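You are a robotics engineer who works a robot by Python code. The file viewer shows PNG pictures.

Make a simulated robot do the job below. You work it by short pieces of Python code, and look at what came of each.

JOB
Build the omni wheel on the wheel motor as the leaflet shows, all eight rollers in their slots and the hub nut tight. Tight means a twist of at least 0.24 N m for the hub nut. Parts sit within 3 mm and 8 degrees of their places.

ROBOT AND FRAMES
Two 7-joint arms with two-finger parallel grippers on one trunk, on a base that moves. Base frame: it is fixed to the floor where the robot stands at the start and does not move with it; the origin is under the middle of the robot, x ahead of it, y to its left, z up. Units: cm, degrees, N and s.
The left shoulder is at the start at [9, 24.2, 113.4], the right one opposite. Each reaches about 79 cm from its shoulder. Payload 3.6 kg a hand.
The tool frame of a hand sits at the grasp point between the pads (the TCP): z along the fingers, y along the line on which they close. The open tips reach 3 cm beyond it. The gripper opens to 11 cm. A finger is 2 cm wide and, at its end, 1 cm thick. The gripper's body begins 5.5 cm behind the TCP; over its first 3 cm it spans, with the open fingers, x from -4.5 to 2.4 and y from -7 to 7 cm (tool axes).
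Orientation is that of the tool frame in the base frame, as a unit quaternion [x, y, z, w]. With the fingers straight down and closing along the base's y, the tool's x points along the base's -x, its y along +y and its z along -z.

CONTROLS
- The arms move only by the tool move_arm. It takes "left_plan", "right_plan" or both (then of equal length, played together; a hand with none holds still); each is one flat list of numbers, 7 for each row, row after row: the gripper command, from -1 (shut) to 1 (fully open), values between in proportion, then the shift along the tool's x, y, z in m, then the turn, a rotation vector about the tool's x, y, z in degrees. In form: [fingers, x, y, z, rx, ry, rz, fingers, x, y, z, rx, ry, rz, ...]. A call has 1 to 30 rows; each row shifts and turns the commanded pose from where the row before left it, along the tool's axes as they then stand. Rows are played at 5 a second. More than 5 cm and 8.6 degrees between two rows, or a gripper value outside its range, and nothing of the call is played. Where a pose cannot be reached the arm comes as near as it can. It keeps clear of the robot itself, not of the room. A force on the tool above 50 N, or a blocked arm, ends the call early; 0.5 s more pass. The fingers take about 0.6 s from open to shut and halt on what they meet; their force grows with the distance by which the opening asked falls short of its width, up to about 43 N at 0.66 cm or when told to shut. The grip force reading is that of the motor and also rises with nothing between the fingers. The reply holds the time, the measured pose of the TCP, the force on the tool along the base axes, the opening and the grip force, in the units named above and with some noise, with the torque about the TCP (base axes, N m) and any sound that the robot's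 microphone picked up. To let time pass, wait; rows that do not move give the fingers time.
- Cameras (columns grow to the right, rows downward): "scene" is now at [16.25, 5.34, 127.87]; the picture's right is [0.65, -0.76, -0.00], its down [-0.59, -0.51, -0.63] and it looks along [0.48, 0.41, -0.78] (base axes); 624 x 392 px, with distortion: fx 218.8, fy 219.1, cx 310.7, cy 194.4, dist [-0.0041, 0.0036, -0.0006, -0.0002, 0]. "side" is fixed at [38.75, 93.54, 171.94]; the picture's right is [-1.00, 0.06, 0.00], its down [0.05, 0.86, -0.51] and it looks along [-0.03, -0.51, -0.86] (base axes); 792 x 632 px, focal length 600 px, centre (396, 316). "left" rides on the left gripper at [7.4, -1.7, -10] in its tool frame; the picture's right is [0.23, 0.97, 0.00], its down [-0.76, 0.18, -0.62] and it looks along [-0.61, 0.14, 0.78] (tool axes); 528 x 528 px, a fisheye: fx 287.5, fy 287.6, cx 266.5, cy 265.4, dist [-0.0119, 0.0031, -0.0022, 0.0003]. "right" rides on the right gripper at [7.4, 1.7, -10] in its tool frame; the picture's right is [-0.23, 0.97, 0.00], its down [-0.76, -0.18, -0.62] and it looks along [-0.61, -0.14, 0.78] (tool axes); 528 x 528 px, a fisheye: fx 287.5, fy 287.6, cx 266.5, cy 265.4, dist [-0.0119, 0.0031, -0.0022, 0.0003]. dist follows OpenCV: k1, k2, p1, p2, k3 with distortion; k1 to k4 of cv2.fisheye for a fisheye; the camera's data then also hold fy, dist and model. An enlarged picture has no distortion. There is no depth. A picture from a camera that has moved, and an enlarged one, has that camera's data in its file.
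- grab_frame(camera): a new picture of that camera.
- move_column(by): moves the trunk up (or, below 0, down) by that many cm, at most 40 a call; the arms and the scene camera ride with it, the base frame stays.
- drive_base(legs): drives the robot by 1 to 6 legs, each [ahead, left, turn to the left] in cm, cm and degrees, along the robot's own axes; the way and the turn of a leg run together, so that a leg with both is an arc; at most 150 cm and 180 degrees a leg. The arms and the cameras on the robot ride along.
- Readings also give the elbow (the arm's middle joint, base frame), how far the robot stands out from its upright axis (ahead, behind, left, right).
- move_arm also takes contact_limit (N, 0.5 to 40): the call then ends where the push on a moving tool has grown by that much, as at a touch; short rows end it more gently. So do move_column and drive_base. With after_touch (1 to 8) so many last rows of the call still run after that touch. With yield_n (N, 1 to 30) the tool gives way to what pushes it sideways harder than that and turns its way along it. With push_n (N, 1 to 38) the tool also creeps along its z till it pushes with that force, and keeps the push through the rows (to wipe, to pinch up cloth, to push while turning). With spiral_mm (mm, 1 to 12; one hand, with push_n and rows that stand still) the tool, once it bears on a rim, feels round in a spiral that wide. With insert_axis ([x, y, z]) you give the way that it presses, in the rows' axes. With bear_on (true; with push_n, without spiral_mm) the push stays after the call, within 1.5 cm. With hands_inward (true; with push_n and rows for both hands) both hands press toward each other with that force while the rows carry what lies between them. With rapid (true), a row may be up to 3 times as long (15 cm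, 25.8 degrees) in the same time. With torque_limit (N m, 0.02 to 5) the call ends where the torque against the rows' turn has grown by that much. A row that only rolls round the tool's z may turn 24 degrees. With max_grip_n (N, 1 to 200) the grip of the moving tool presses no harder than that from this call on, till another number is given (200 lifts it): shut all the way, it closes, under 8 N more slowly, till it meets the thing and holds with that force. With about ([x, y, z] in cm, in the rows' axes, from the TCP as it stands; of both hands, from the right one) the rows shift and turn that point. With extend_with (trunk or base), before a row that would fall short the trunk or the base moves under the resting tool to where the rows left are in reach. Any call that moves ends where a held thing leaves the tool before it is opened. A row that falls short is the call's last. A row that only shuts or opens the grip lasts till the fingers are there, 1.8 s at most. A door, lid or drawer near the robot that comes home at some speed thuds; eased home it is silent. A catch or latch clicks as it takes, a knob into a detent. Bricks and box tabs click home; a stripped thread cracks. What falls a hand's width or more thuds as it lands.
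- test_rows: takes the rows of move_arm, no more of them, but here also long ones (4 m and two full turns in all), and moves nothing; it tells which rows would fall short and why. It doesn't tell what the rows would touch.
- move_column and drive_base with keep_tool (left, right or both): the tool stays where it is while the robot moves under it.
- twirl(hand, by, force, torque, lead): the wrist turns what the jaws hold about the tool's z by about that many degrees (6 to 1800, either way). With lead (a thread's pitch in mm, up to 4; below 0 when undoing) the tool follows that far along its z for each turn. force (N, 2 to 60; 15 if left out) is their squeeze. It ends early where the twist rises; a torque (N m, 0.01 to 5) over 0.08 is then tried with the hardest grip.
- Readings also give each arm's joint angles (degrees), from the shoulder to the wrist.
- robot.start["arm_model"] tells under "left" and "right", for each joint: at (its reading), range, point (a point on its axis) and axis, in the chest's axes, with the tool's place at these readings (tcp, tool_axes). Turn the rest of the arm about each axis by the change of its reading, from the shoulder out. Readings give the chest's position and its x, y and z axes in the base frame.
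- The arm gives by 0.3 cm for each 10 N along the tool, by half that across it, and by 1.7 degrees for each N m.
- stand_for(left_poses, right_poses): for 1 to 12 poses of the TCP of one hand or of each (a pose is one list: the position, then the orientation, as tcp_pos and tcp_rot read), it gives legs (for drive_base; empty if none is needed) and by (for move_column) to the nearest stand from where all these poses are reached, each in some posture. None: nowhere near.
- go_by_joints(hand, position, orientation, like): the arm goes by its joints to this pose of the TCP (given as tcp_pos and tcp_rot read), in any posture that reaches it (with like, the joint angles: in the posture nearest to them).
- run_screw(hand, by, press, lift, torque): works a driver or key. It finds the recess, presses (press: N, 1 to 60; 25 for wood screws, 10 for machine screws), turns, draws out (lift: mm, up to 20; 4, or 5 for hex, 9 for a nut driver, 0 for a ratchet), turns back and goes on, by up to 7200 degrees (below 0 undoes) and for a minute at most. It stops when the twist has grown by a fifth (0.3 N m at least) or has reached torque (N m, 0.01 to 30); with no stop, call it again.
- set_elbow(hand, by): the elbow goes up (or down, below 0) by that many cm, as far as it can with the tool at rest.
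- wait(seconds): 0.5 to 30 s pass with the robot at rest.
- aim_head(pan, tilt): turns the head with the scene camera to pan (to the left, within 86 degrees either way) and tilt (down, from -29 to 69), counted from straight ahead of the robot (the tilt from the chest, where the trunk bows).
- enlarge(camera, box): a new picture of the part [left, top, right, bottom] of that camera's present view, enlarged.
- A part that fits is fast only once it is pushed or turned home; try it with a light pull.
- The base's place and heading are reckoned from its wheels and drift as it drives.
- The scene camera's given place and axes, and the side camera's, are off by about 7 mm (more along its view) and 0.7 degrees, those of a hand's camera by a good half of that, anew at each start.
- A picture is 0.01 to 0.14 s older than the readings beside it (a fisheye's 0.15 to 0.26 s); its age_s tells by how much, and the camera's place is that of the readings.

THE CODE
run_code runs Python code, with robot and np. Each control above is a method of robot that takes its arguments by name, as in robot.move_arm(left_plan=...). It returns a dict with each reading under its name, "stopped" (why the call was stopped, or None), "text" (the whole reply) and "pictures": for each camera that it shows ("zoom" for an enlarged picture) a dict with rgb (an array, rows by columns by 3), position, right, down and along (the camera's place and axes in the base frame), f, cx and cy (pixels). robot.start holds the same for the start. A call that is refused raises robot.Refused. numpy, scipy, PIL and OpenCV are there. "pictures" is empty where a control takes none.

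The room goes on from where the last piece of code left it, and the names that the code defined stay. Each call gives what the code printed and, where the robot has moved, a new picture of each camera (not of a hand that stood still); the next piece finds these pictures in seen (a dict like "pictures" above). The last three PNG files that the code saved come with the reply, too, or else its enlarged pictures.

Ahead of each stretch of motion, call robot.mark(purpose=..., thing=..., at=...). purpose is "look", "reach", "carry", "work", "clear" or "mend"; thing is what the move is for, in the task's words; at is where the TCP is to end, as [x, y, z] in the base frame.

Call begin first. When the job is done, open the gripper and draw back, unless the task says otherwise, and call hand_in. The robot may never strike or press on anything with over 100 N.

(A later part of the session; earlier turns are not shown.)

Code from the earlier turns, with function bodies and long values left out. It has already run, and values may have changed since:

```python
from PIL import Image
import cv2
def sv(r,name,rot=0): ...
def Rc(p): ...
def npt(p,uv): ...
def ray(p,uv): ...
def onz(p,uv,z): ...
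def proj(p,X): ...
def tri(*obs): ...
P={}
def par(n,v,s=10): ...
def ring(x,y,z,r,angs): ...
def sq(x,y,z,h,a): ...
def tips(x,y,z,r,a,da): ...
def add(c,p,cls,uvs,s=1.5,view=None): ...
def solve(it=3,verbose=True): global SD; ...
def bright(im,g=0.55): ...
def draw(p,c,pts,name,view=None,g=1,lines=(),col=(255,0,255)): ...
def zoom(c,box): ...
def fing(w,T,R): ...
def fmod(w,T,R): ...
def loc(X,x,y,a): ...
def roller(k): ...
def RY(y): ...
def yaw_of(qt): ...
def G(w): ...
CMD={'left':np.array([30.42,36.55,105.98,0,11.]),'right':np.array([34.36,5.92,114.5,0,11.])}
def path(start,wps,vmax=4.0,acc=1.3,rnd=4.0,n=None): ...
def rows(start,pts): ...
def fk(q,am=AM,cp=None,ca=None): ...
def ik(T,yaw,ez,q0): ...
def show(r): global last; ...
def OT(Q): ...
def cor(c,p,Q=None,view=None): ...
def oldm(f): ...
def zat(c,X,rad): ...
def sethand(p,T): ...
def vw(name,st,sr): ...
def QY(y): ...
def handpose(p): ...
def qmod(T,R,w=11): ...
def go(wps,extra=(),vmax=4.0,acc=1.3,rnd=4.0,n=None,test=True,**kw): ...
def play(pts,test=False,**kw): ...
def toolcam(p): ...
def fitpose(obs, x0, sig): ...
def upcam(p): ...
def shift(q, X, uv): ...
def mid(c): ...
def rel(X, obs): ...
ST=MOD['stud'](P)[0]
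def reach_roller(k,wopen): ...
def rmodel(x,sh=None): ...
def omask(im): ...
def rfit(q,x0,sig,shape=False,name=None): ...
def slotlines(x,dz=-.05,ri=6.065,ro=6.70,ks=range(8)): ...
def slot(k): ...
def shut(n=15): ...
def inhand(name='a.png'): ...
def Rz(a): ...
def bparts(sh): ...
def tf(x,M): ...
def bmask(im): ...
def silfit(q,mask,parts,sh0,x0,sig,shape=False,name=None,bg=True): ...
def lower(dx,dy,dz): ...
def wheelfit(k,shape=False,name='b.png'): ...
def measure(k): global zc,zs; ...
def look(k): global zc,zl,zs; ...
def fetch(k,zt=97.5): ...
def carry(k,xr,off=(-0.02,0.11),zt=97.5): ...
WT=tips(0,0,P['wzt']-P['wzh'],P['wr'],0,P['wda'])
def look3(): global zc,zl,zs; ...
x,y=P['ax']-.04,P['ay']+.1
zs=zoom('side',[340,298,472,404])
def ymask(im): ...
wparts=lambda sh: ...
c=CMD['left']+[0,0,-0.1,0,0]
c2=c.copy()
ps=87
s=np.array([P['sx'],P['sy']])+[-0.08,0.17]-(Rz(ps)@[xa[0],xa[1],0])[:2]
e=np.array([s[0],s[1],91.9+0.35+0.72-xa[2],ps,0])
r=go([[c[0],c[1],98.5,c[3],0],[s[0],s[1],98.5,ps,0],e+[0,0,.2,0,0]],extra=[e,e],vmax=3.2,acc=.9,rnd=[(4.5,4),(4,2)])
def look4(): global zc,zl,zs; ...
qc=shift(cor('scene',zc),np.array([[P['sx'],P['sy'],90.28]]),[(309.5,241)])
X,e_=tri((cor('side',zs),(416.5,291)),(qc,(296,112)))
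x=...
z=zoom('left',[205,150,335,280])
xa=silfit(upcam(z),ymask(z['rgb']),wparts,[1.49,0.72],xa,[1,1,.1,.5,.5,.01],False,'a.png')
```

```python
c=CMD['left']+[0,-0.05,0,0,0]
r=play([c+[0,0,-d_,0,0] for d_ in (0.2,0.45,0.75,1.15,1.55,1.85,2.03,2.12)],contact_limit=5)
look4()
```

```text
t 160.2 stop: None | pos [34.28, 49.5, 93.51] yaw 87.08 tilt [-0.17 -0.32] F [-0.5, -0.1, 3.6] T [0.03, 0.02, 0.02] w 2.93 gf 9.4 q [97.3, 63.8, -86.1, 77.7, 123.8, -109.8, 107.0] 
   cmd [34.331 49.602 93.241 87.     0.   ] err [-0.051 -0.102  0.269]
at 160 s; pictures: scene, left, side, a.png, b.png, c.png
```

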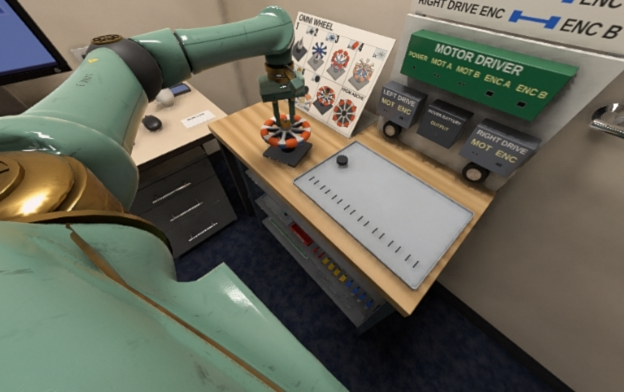

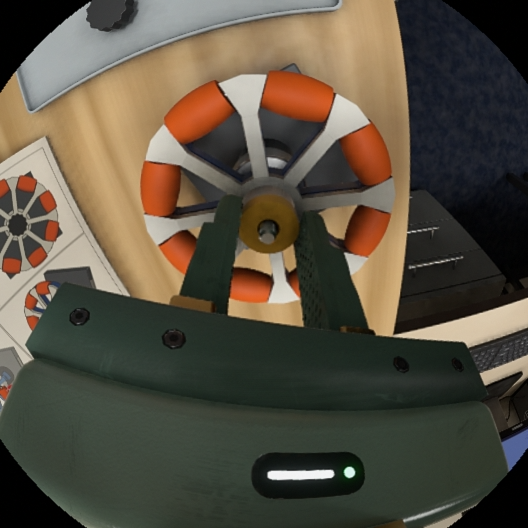

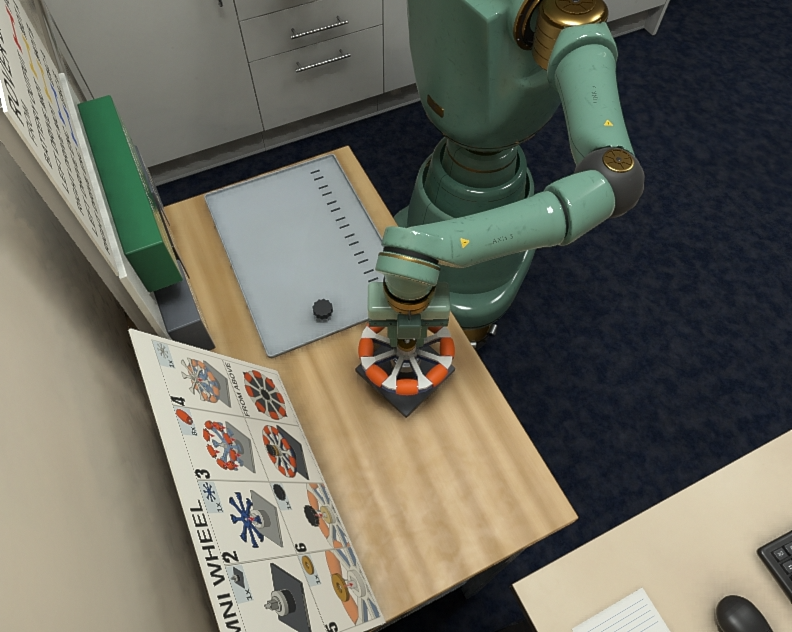

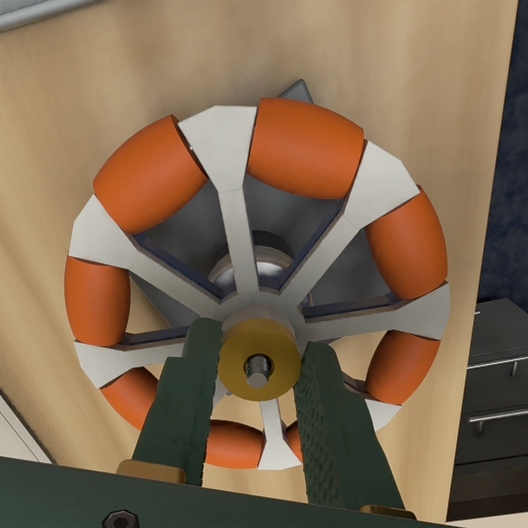

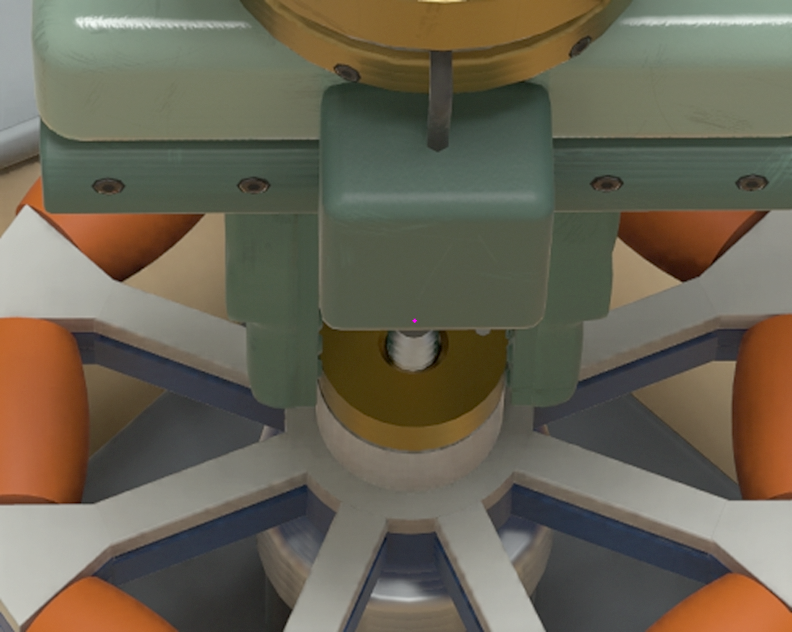

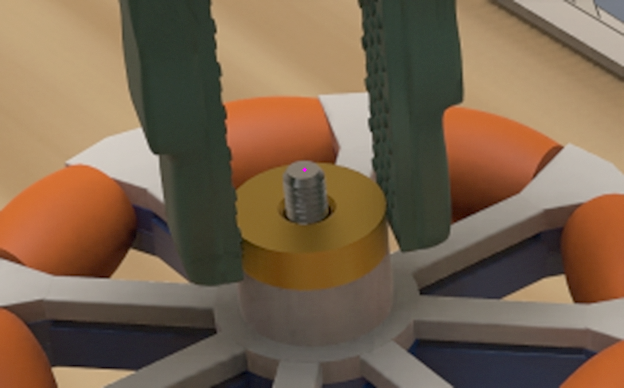

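```python
z=zoom('side',[295,280,385,345]);q=cor('side',z)
L=np.array([onz(q,uu,P['nz']) for uu in [(254,194),(297,207),(325,236),(332,275),(313,312),(279,336),(233,343),(192,332),(160,302),(153,266),(172,229),(209,202)]])
NC=L.mean(0);an=np.arctan2(*(L-NC)[:,1::-1].T);la=np.degrees(np.angle(np.exp(12j*an).mean()))/12;print(NC,la,np.hypot(*(L-NC)[:,:2].T).mean())
psn=(la+15+90-90)%30+90;print(psn)
c=CMD['left'].copy();c[4]=4.0
robot.mark(purpose='clear',thing='washer',at=[round(c[0],1),round(c[1],1),round(c[2],1)]);play([c])
x,y=NC[0]-.04,NC[1]+.2
robot.mark(purpose='reach',thing='hub nut',at=[round(x,1),round(y,1),84.1])
e=[x,y,84.05,psn,4.8]
r=go([[c[0],c[1],98.5,c[3],4.0],[x,y,96.5,psn,4.8],[x,y,84.25,psn,4.8]],extra=[e,e],vmax=3.2,acc=.9,rnd=[(2.8,4),(4,5)])
z=zoom('left',[205,160,335,290]);draw(z,'left',[],'a.png',g=.55)
zs=zoom('side',[340,298,472,404]);draw(zs,'side',[],'b.png',g=.8)
```

```text
[48.063 37.734 82.768] -6.839194272648385 1.7455107997388695
98.16080572735162
t 161.7 stop: None | pos [34.41, 49.6, 93.34] yaw 87.08 tilt [-0.17 -0.32] F [-0.1, 0.5, -0.2] T [0.0, -0.01, 0.0] w 3.99 gf 0.1 q [97.3, 63.7, -86.1, 77.6, 123.8, -109.8, 107.0] 
   cmd [34.331 49.602 93.241 87.     4.   ] err [ 0.079 -0.002  0.099]
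t 164.9 stop: None | pos [48.1, 37.75, 83.97] yaw 97.95 tilt [-0.08 -0.09] F [-0.3, -1.0, 0.2] T [0.01, -0.02, -0.01] w 4.69 gf 0.1 q [89.5, 39.6, -89.5, 70.0, 113.1, -96.4, 128.7] 
   cmd [48.023 37.934 84.05  98.161  4.8  ] err [ 0.077 -0.184 -0.08 ]
at 165 s; pictures: scene, left, side, a.png, b.png
```

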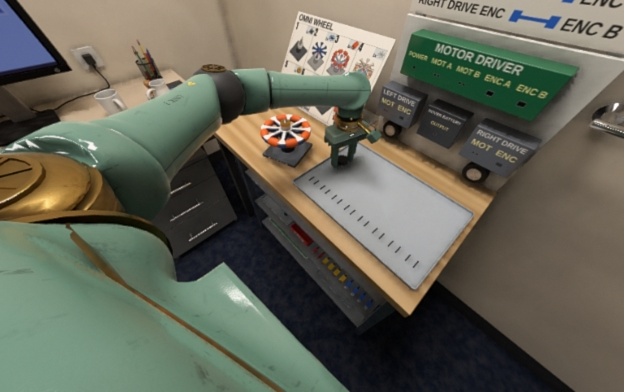

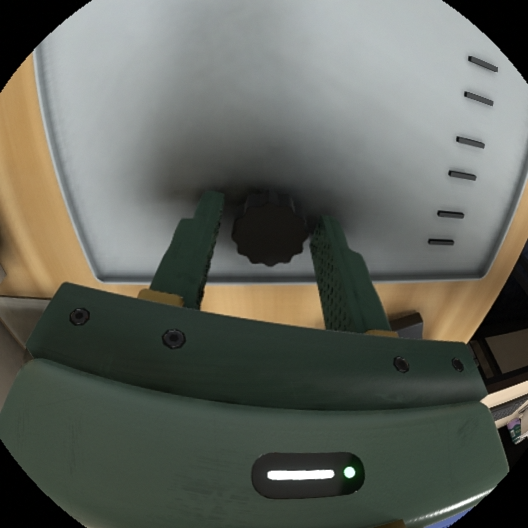

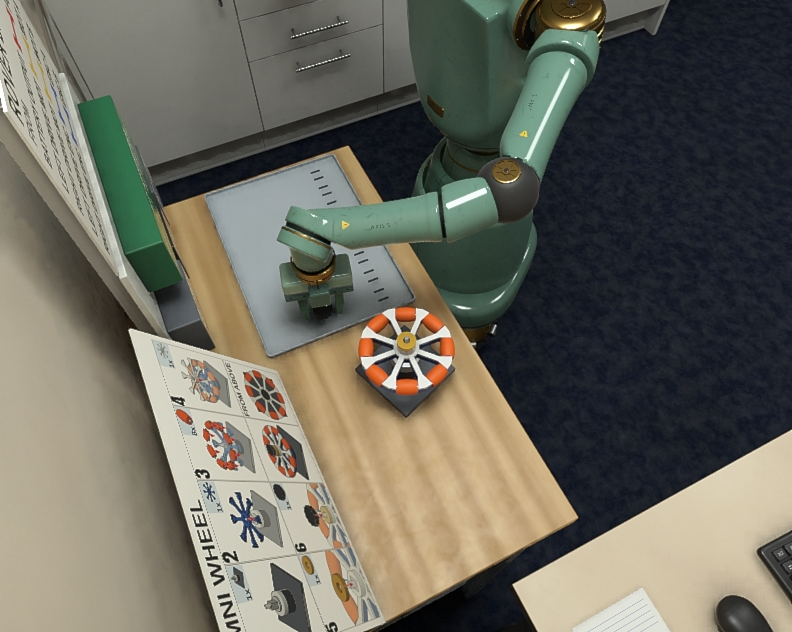

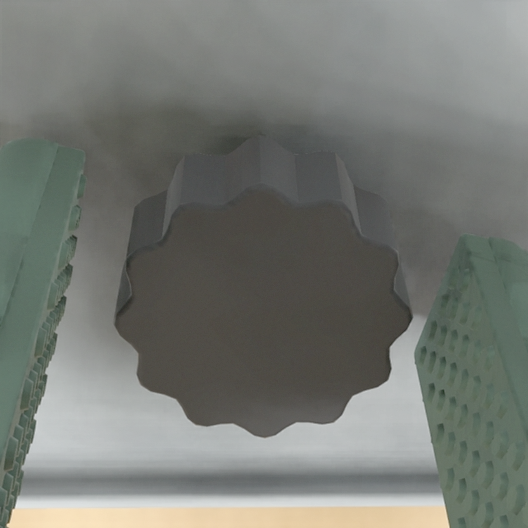

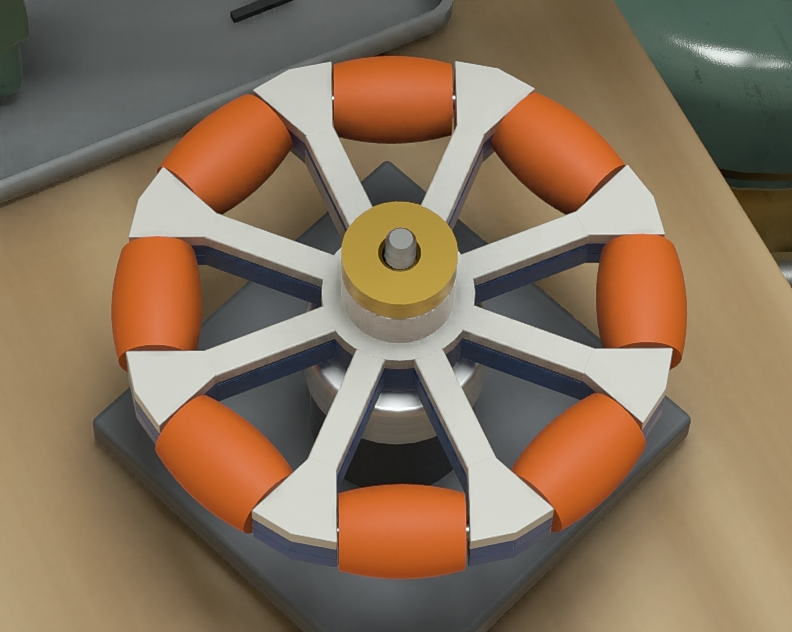

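```python
NL=ring(0,0,0,1.75,15+30*np.arange(12))
xn=fitpose([(upcam(z),NL,[(260,186),(340,204),(395,253),(412,318),(389,379),(334,421),(265,437),(196,424),(140,383),(115,322),(128,258),(181,206)])],[0,0,-1.35,0,0,0],[1,1,.15,.3,.3,5])
```

```text
fit [-0.09   0.001 -1.387  0.137  0.091 -0.436] sd [0.019 0.006 0.031 0.26  0.256 0.164] rms 0.78
at 165 s; pictures: none, as the robot has not moved
```

```python
c=CMD['left'].copy();c[:3]+=Rz(c[3])@[-0.09,0,0];c[3]-=0.3;c2=c.copy();c2[4]=0
r=play([c,c2],max_grip_n=7.5);assert 3.1<r['left_gripper_width']<3.6
e=np.array([34.345,49.70,95.95,c[3],0])
robot.mark(purpose='carry',thing='hub nut',at=[34.4,49.6,95.5])
r=go([[c[0],c[1],99,c[3],0],[e[0],e[1],99,e[3],0],e+[0,0,.2,0,0]],extra=[e,e],vmax=3.2,acc=.9,rnd=[(5,4),(4,2)])
look4();zn=zoom('left',[205,160,335,290]);Image.fromarray(np.hstack([bright(zl['rgb'],.8),bright(zn['rgb'],.55)])).save('a.png')
```

```text
t 166.2 stop: None | pos [47.97, 37.84, 84.11] yaw 97.87 tilt [-0.16 -0.01] F [-0.6, 0.2, 0.1] T [0.03, 0.0, -0.01] w 3.34 gf 6.0 q [89.6, 39.7, -89.5, 70.1, 113.3, -96.7, 128.8] 
   cmd [48.035 37.845 84.05  97.861  0.   ] err [-0.065 -0.005  0.06 ]
t 169.5 stop: None | pos [34.38, 49.69, 95.91] yaw 97.87 tilt [-0.16 -0.01] F [0.1, 1.0, -0.2] T [0.03, -0.01, -0.02] w 3.34 gf 6.3 q [100.9, 63.7, -86.7, 77.5, 126.8, -114.0, 120.0] 
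   cmd [34.345 49.7   95.95  97.861  0.   ] err [ 0.035 -0.01  -0.04 ]
at 170 s; pictures: scene, left, side, b.png, c.png, a.png
```

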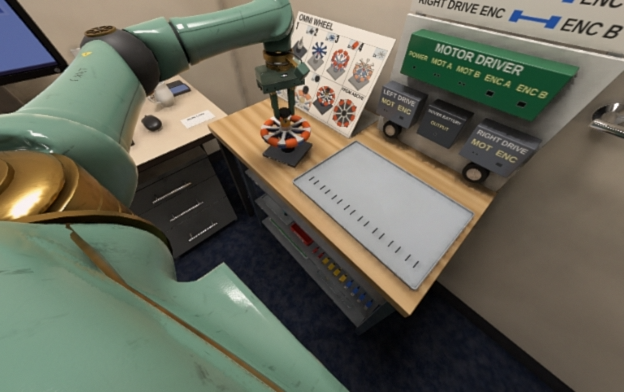

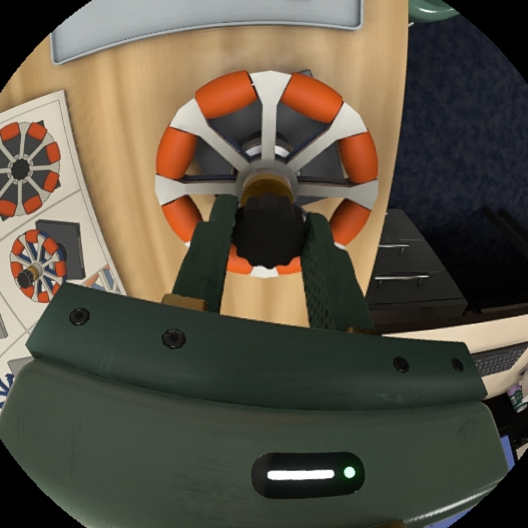

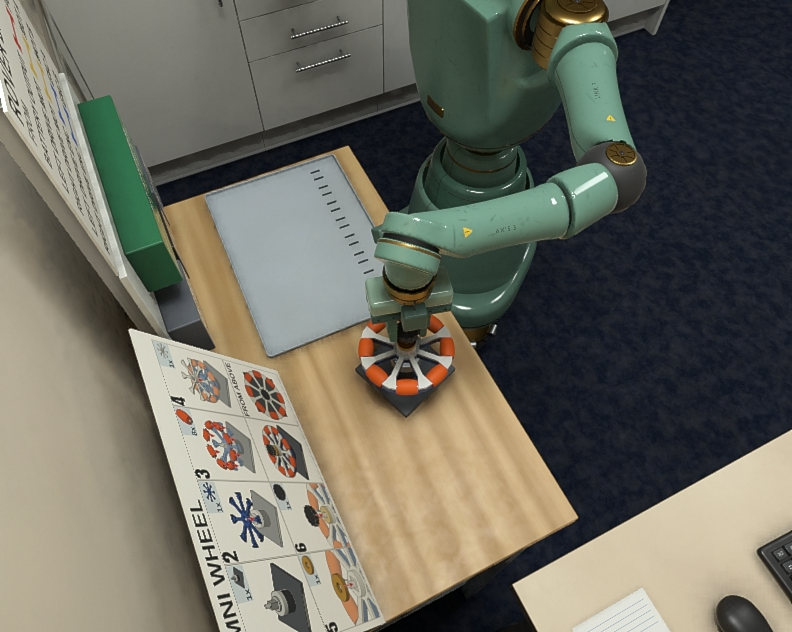

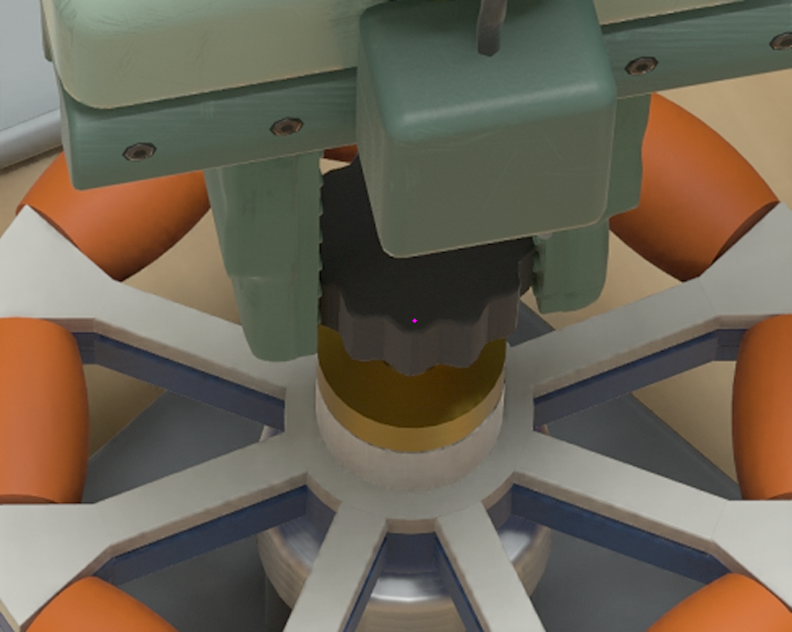

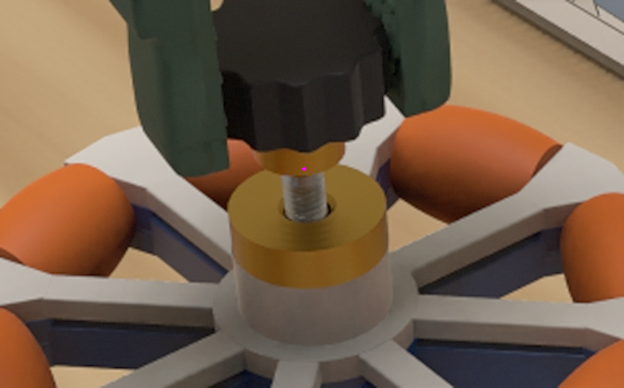

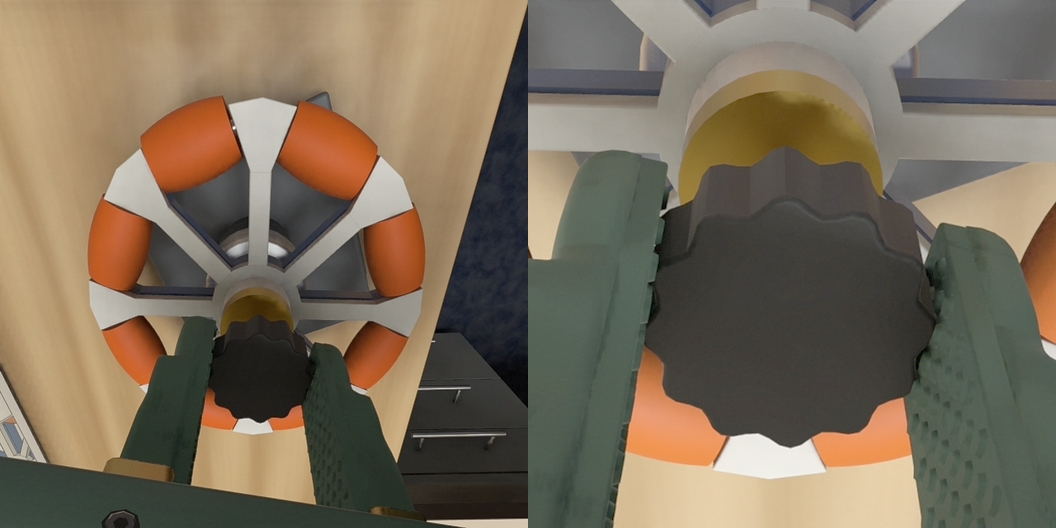

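```python
xn=fitpose([(upcam(zn),NL,np.array([(787,197),(867,215),(922,263),(937,327),(915,389),(860,431),(791,447),(723,434),(667,393),(656,269),(708,216)])-[528,0])],[0,0,-1.39,0,0,0],[1,1,.15,.3,.3,5])
x=fitpose([(upcam(zl),WT,[(227,104),(298,107),(381,156),(413,207),(422,289),(408,336),(139,149),(103,198),(89,280),(101,329),(234,430),(273,431)]),(upcam(zn),WT,np.array([(715,469),(826,471)])-[528,0])],[0,0,-5.7,0,0,-11],[1,1,.3,.5,.5,2])
print(Rz(97.9)@(xn[:3]-x[:3]))
qc=shift(cor('scene',zc),np.array([[P['sx'],P['sy'],91.0]]),[(307,208)])
x=fitpose([(cor('side',zs),NL,[(412,329),(358,314),(469,320),(511,290)]),(qc,NL,[(298,84),(255,82),(340,75)])],[P['sx'],P['sy'],94.55,0,0,97.9],[1,1,.3,.3,.3,1]);print(x[:3]-ST)
```

```text
fit [ 0.022  0.012 -1.337 -0.022 -0.17  -0.526] sd [0.021 0.007 0.034 0.259 0.267 0.169] rms 0.8160000000000001
  fit [  0.137  -0.069  -5.921  -0.155   0.216 -10.742] sd [0.015 0.019 0.035 0.35  0.267 0.108] rms 0.72
[-0.065 -0.125  4.585]
  shift [-1.089 -2.519]
  fit [34.395 49.534 94.665  0.048  0.111 96.251] sd [0.013 0.014 0.015 0.301 0.297 0.386] rms 3.1559999999999997
[-0.038 -0.054  2.765]
at 170 s; pictures: none, as the robot has not moved
```

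```python
c=CMD['left']+[0.05,0.08,0,0,0]
r=play([c+[0,0,-d_,0,0] for d_ in (0.15,0.3,0.45,0.58,0.7,0.82,0.94,1.05)],contact_limit=4)
if r['stopped']: CMD['left']=np.r_[c[:2],r['left_tcp_pos'][2],c[3:]]
look4();zn=zoom('left',[205,160,335,290]);Image.fromarray(np.hstack([bright(zl['rgb'],.8),bright(zn['rgb'],.55)])).save('a.png');print(r['text'])
```

```text
t 171.4 stop: stopped in row 7 (left hand): the force on the tool changed by as much as was asked; the commanded pose now lies on the row's line, as far along as the tool got | pos [34.5, 49.64, 95.26] yaw 97.95 tilt [-0.16 -0.01] F [-1.9, -1.1, -1.9] T [-0.04, 0.02, 0.02] w 3.34 gf 6.4 q [100.0, 63.6, -86.6, 77.4, 126.0, -112.9, 119.3] 
t: 171.4
left_tcp_pos: [34.5, 49.64, 95.26]
left_tcp_rot: [0.754, -0.656, -0.001, 0.001]
left_contact_force: [-1.9, -1.1, -1.9]
left_torque: [-0.04, 0.02, 0.02]
left_gripper_width: 3.34
left_finger_force: 6.4
left_joint angles: [100.0, 63.6, -86.6, 77.4, 126.0, -112.9, 119.3]
left_elbow: [7.2, 39.31, 113.29]
right_tcp_pos: [54.03, -20.38, 110.03]
right_tcp_rot: [-0.254, 0.967, 0.0, -0.001]
right_contact_force: [0.4, 0.3, 0.3]
right_torque: [-0.01, -0.03, -0.03]
right_gripper_width: 11.01
right_finger_force: 0.2
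right_joint angles: [136.2, 59.1, -96.9, 127.1, -102.9, 120.8, -152.5]
right_elbow: [55.68, -49.06, 123.93]
left joints allow a turn about the tool's z of: [320.0, -60.0]
trunk travel left (down, up): [-25.2, 51.1]
robot x, y, heading: [10.25, -17.69, 29.4]
stands out: [60.2, 30.9, 57.1, 55.9]
chest position: [16.45, -14.22, 113.84]
chest axes: [[0.8548, 0.481, -0.1946], [-0.4904, 0.8715, -0.0001], [0.1696, 0.0955, 0.9809]]
head pan, tilt: [40.8, 50.8]
stopped in row 7 (left hand): the force on the tool changed by as much as was asked; the commanded pose now lies on the row's line, as far along as the tool got
at 171 s; pictures: scene, left, side, b.png, c.png, a.png
```

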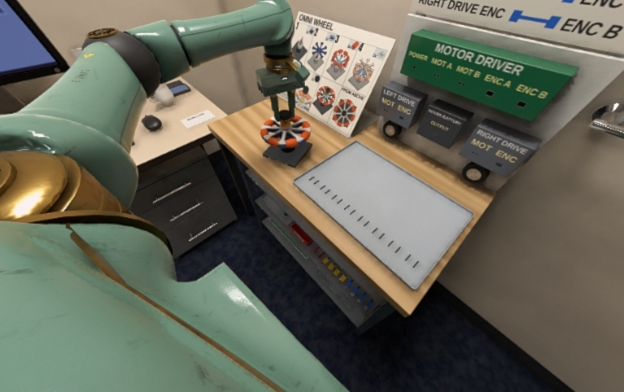

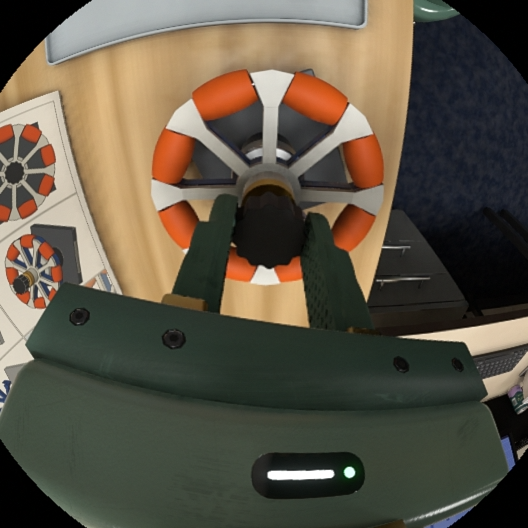

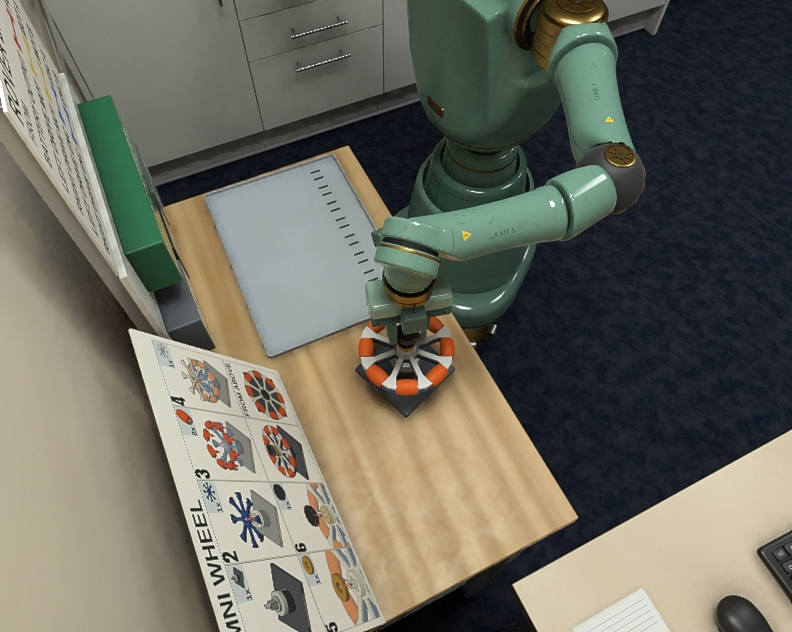

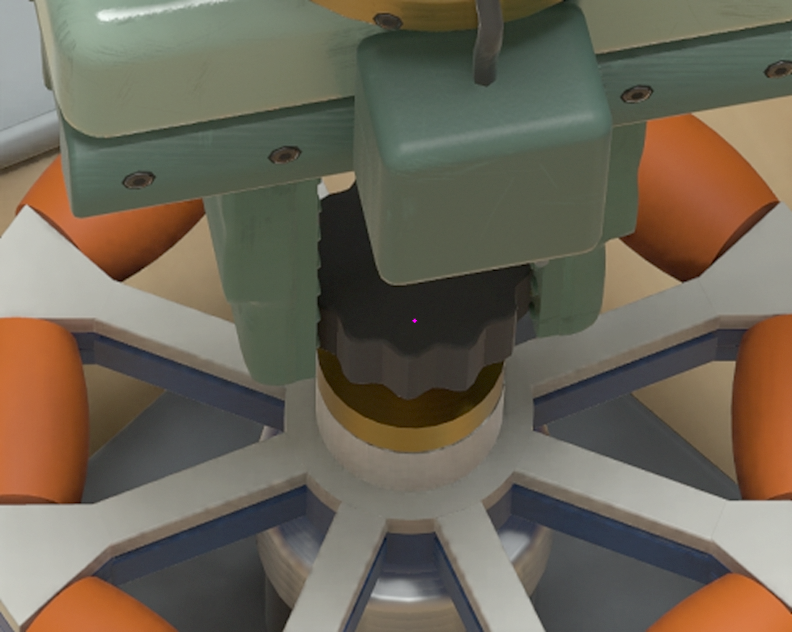

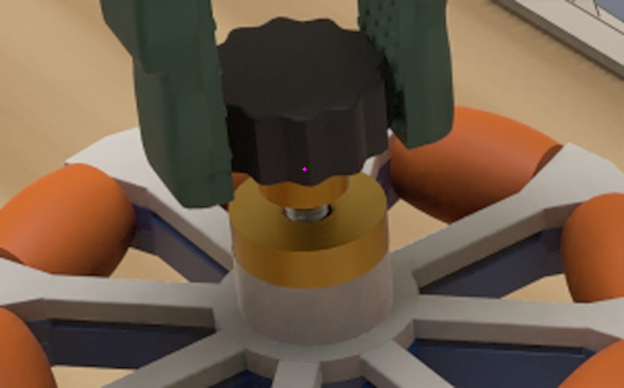

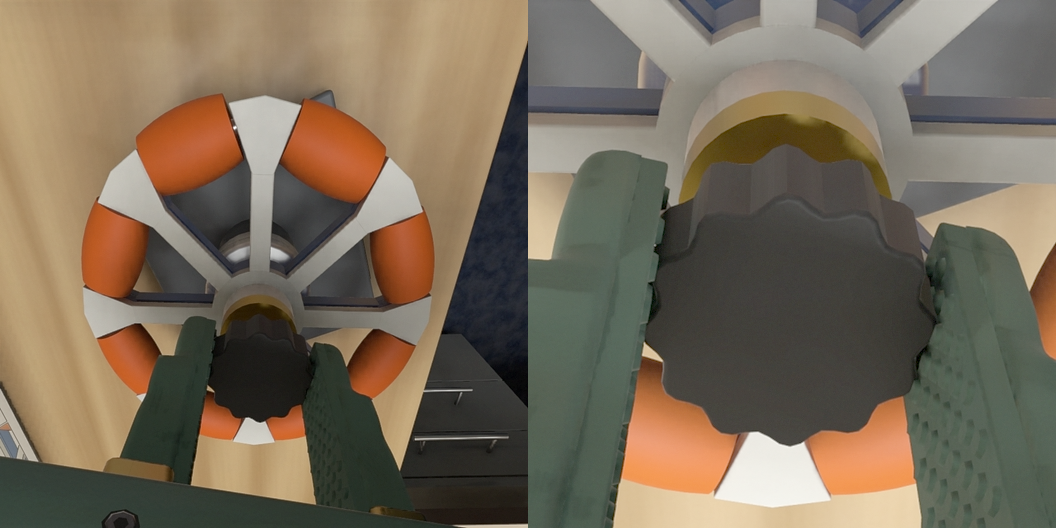

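```python
robot.mark(purpose='work',thing='hub nut',at=[34.4,49.6,94.6])
c=CMD['left']+[-0.025,-0.015,-0.1,0,0]
r=play([c+[0,0,-0.125*a/360,-a,0] for a in (4,12,28,48,68,88,108,128,148,164,175,180)][:2]+[c+[0,0,-0.125*12/360,-a,0] for a in (28,48,68,88,108,128,148,164,175,180)],torque_limit=0.2,max_grip_n=15)
look4();print(r['text'])
```

```text
t 174.1 stop: None | pos [34.32, 49.71, 95.14] yaw -82.30 tilt [ 0.09 -0.08] F [1.4, 3.1, 2.1] T [0.03, -0.02, -0.01] w 3.3 gf 12.2 q [81.7, 61.2, -58.8, 77.5, 122.6, -126.7, -54.3] 
   cmd [ 34.37   49.765  95.156 -82.139   0.   ] err [-0.05  -0.055 -0.016]
t: 174.1
left_tcp_pos: [34.32, 49.71, 95.14]
left_tcp_rot: [0.658, 0.753, 0.0, 0.001]
left_contact_force: [1.4, 3.1, 2.1]
left_torque: [0.03, -0.02, -0.01]
left_gripper_width: 3.3
left_finger_force: 12.2
left_joint angles: [81.7, 61.2, -58.8, 77.5, 122.6, -126.7, -54.3]
left_elbow: [7.92, 38.97, 109.2]
right_tcp_pos: [54.05, -20.36, 110.03]
right_tcp_rot: [-0.254, 0.967, 0.0, -0.001]
right_contact_force: [-0.8, 0.7, -0.7]
right_torque: [0.02, -0.02, -0.04]
right_gripper_width: 11.01
right_finger_force: 0.0
right_joint angles: [136.2, 59.1, -96.9, 127.1, -102.9, 120.8, -152.5]
right_elbow: [55.68, -49.06, 123.93]
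left joints allow a turn about the tool's z of: [140.0, -240.0]
trunk travel left (down, up): [-25.2, 51.1]
robot x, y, heading: [10.25, -17.69, 29.4]
stands out: [60.1, 30.9, 57.3, 55.8]
chest position: [16.46, -14.2, 113.84]
chest axes: [[0.8549, 0.4809, -0.1948], [-0.4904, 0.8715, -0.0002], [0.1696, 0.0956, 0.9809]]
head pan, tilt: [40.8, 50.8]
at 174 s; pictures: scene, left, side, a.png, b.png, c.png
```

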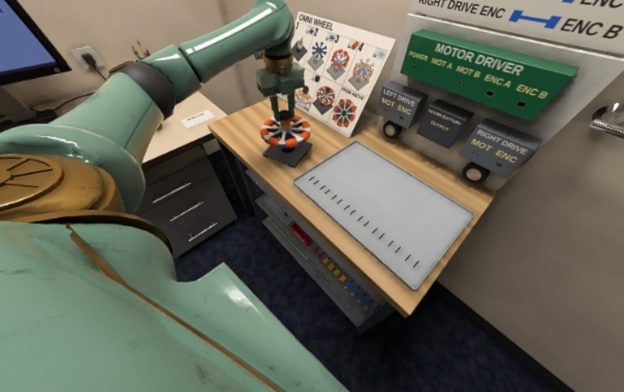

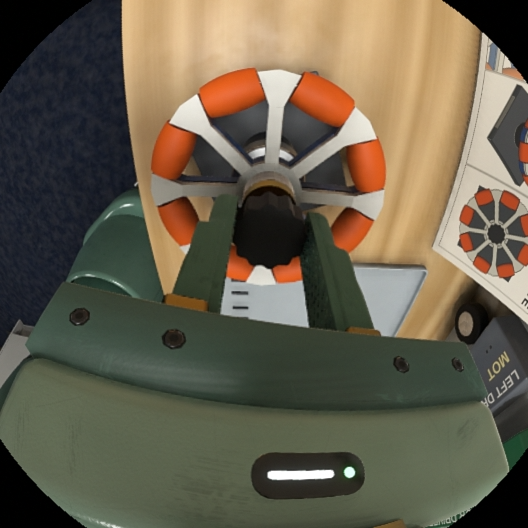

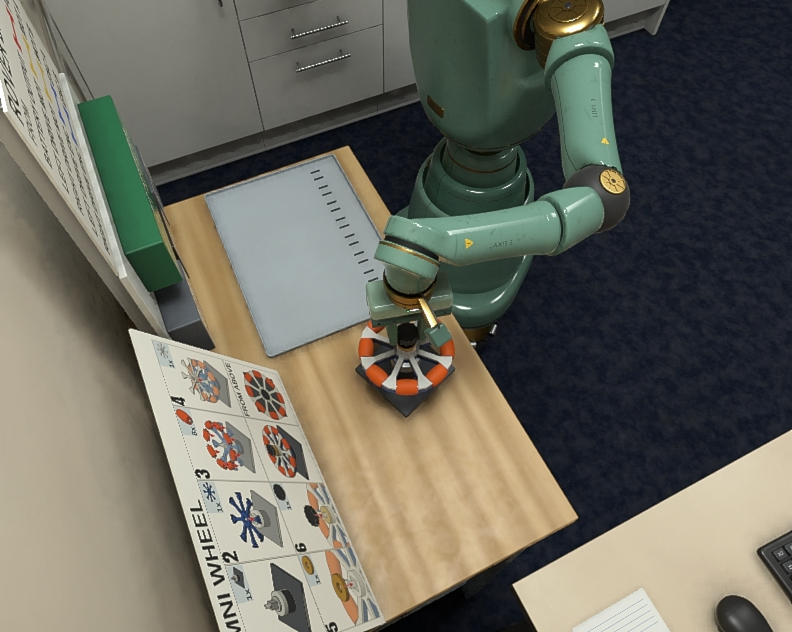

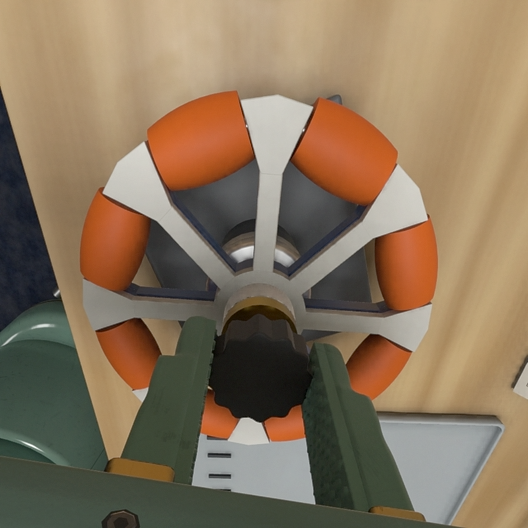

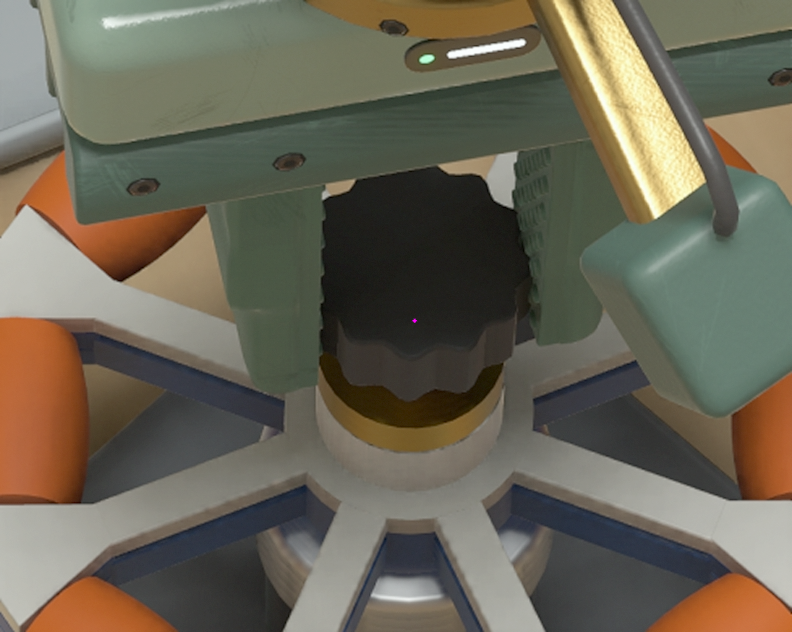

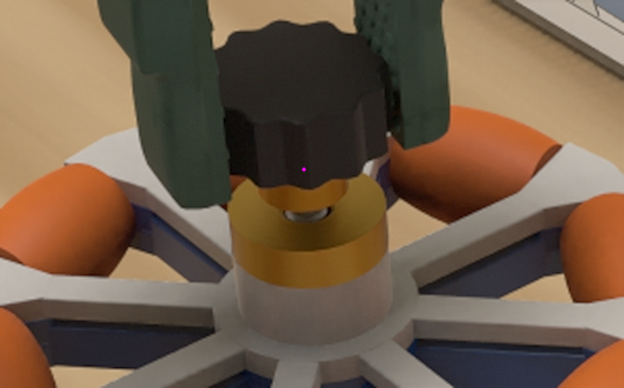

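```python
r=show(robot.twirl(hand='left',by=720,force=15,torque=0.34,lead=1.25));print(r['text'].split('head pan')[1]);look4()
```

```text
t 206.2 stop: None | pos [34.37, 49.72, 95.05] yaw -83.27 tilt [-0.49 -0.03] F [0.1, 1.6, -0.9] T [0.01, 0.02, -0.03] w 5.11 gf 0.0 q [82.0, 61.0, -59.6, 77.3, 122.5, -126.5, -55.2] 
, tilt: [40.8, 50.8]
fingers rolled: 720.0
strokes: 6
at 206 s; pictures: scene, left, side, a.png, b.png, c.png
```

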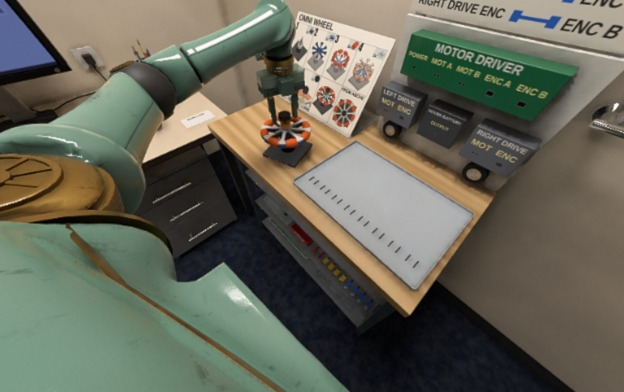

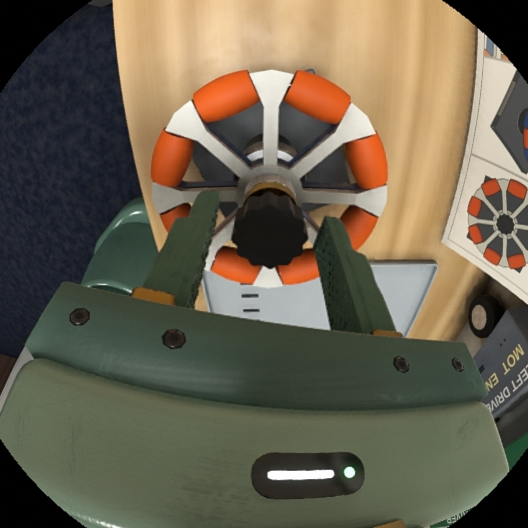

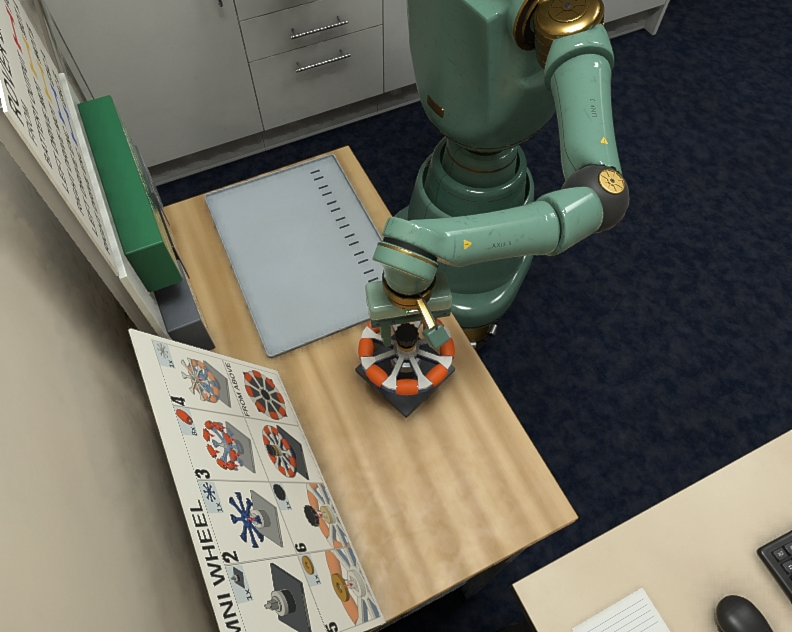

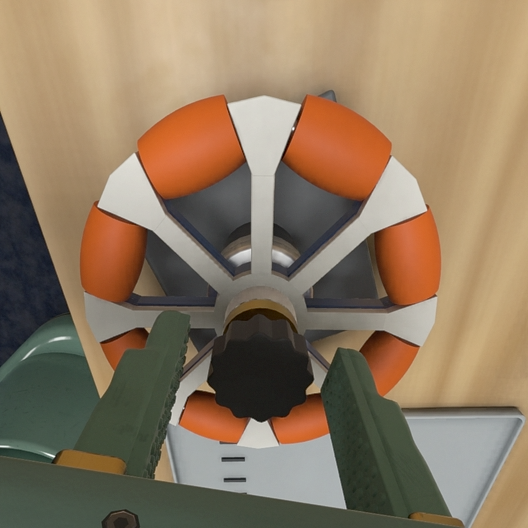

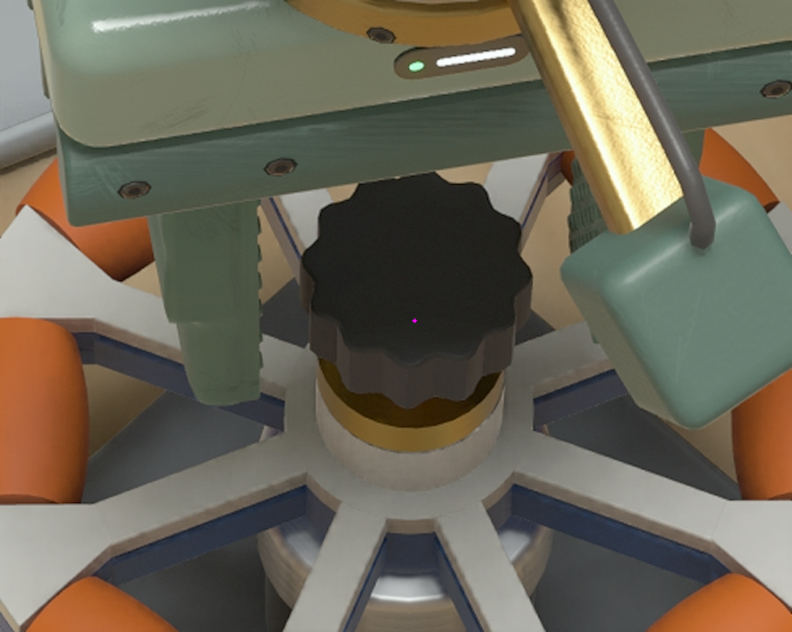

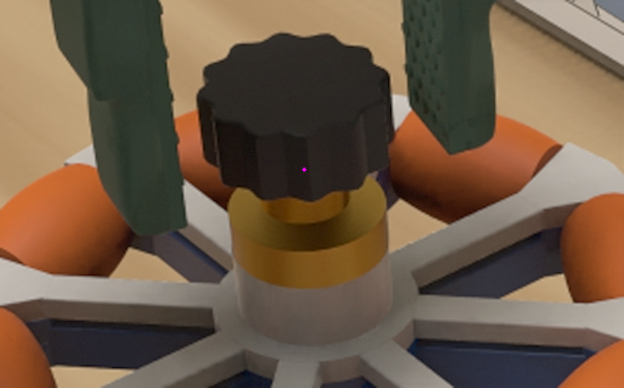

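```python
r=show(robot.twirl(hand='left',by=1440,force=15,torque=0.34,lead=1.25));print(r['text']);look4()
```

```text
t 238.6 stop: the twist at the wrist rose to the torque asked for | pos [34.38, 49.66, 94.86] yaw -55.44 tilt [-0.58 -0.6 ] F [0.0, 0.3, 0.7] T [0.02, -0.02, 0.02] w 5.15 gf 0.0 q [84.3, 61.5, -63.3, 76.8, 123.3, -124.6, -28.5] 
t: 238.6
left_tcp_pos: [34.38, 49.66, 94.86]
left_tcp_rot: [0.465, 0.885, -0.007, -0.002]
left_contact_force: [0.0, 0.3, 0.7]
left_mean force: [0.62, 0.18, -0.36]
left_torque: [0.02, -0.02, 0.02]
left_gripper_width: 5.15
left_finger_force: 0.0
left_joint angles: [84.3, 61.5, -63.3, 76.8, 123.3, -124.6, -28.5]
left_elbow: [8.16, 38.68, 109.78]
right_tcp_pos: [54.05, -20.37, 110.02]
right_tcp_rot: [-0.254, 0.967, 0.0, -0.001]
right_contact_force: [0.1, -0.3, 0.4]
right_mean force: [0.13, -0.05, 0.26]
right_torque: [0.04, 0.0, -0.05]
right_gripper_width: 11.01
right_finger_force: 0.1
right_joint angles: [136.2, 59.1, -96.9, 127.1, -102.9, 120.8, -152.5]
right_elbow: [55.37, -48.71, 123.62]
trunk travel left (down, up): [-25.2, 51.1]
robot x, y, heading: [10.24, -17.69, 29.4]
stands out: [60.2, 30.9, 57.2, 55.9]
chest position: [16.46, -14.21, 113.84]
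chest axes: [[0.8548, 0.4811, -0.1948], [-0.4905, 0.8714, 0.0], [0.1697, 0.0955, 0.9809]]
head pan, tilt: [40.8, 50.8]
fingers rolled: 550.0
strokes: 6
stopped: the twist at the wrist rose to the torque asked for
at 239 s; pictures: scene, left, side, a.png, b.png, c.png
```

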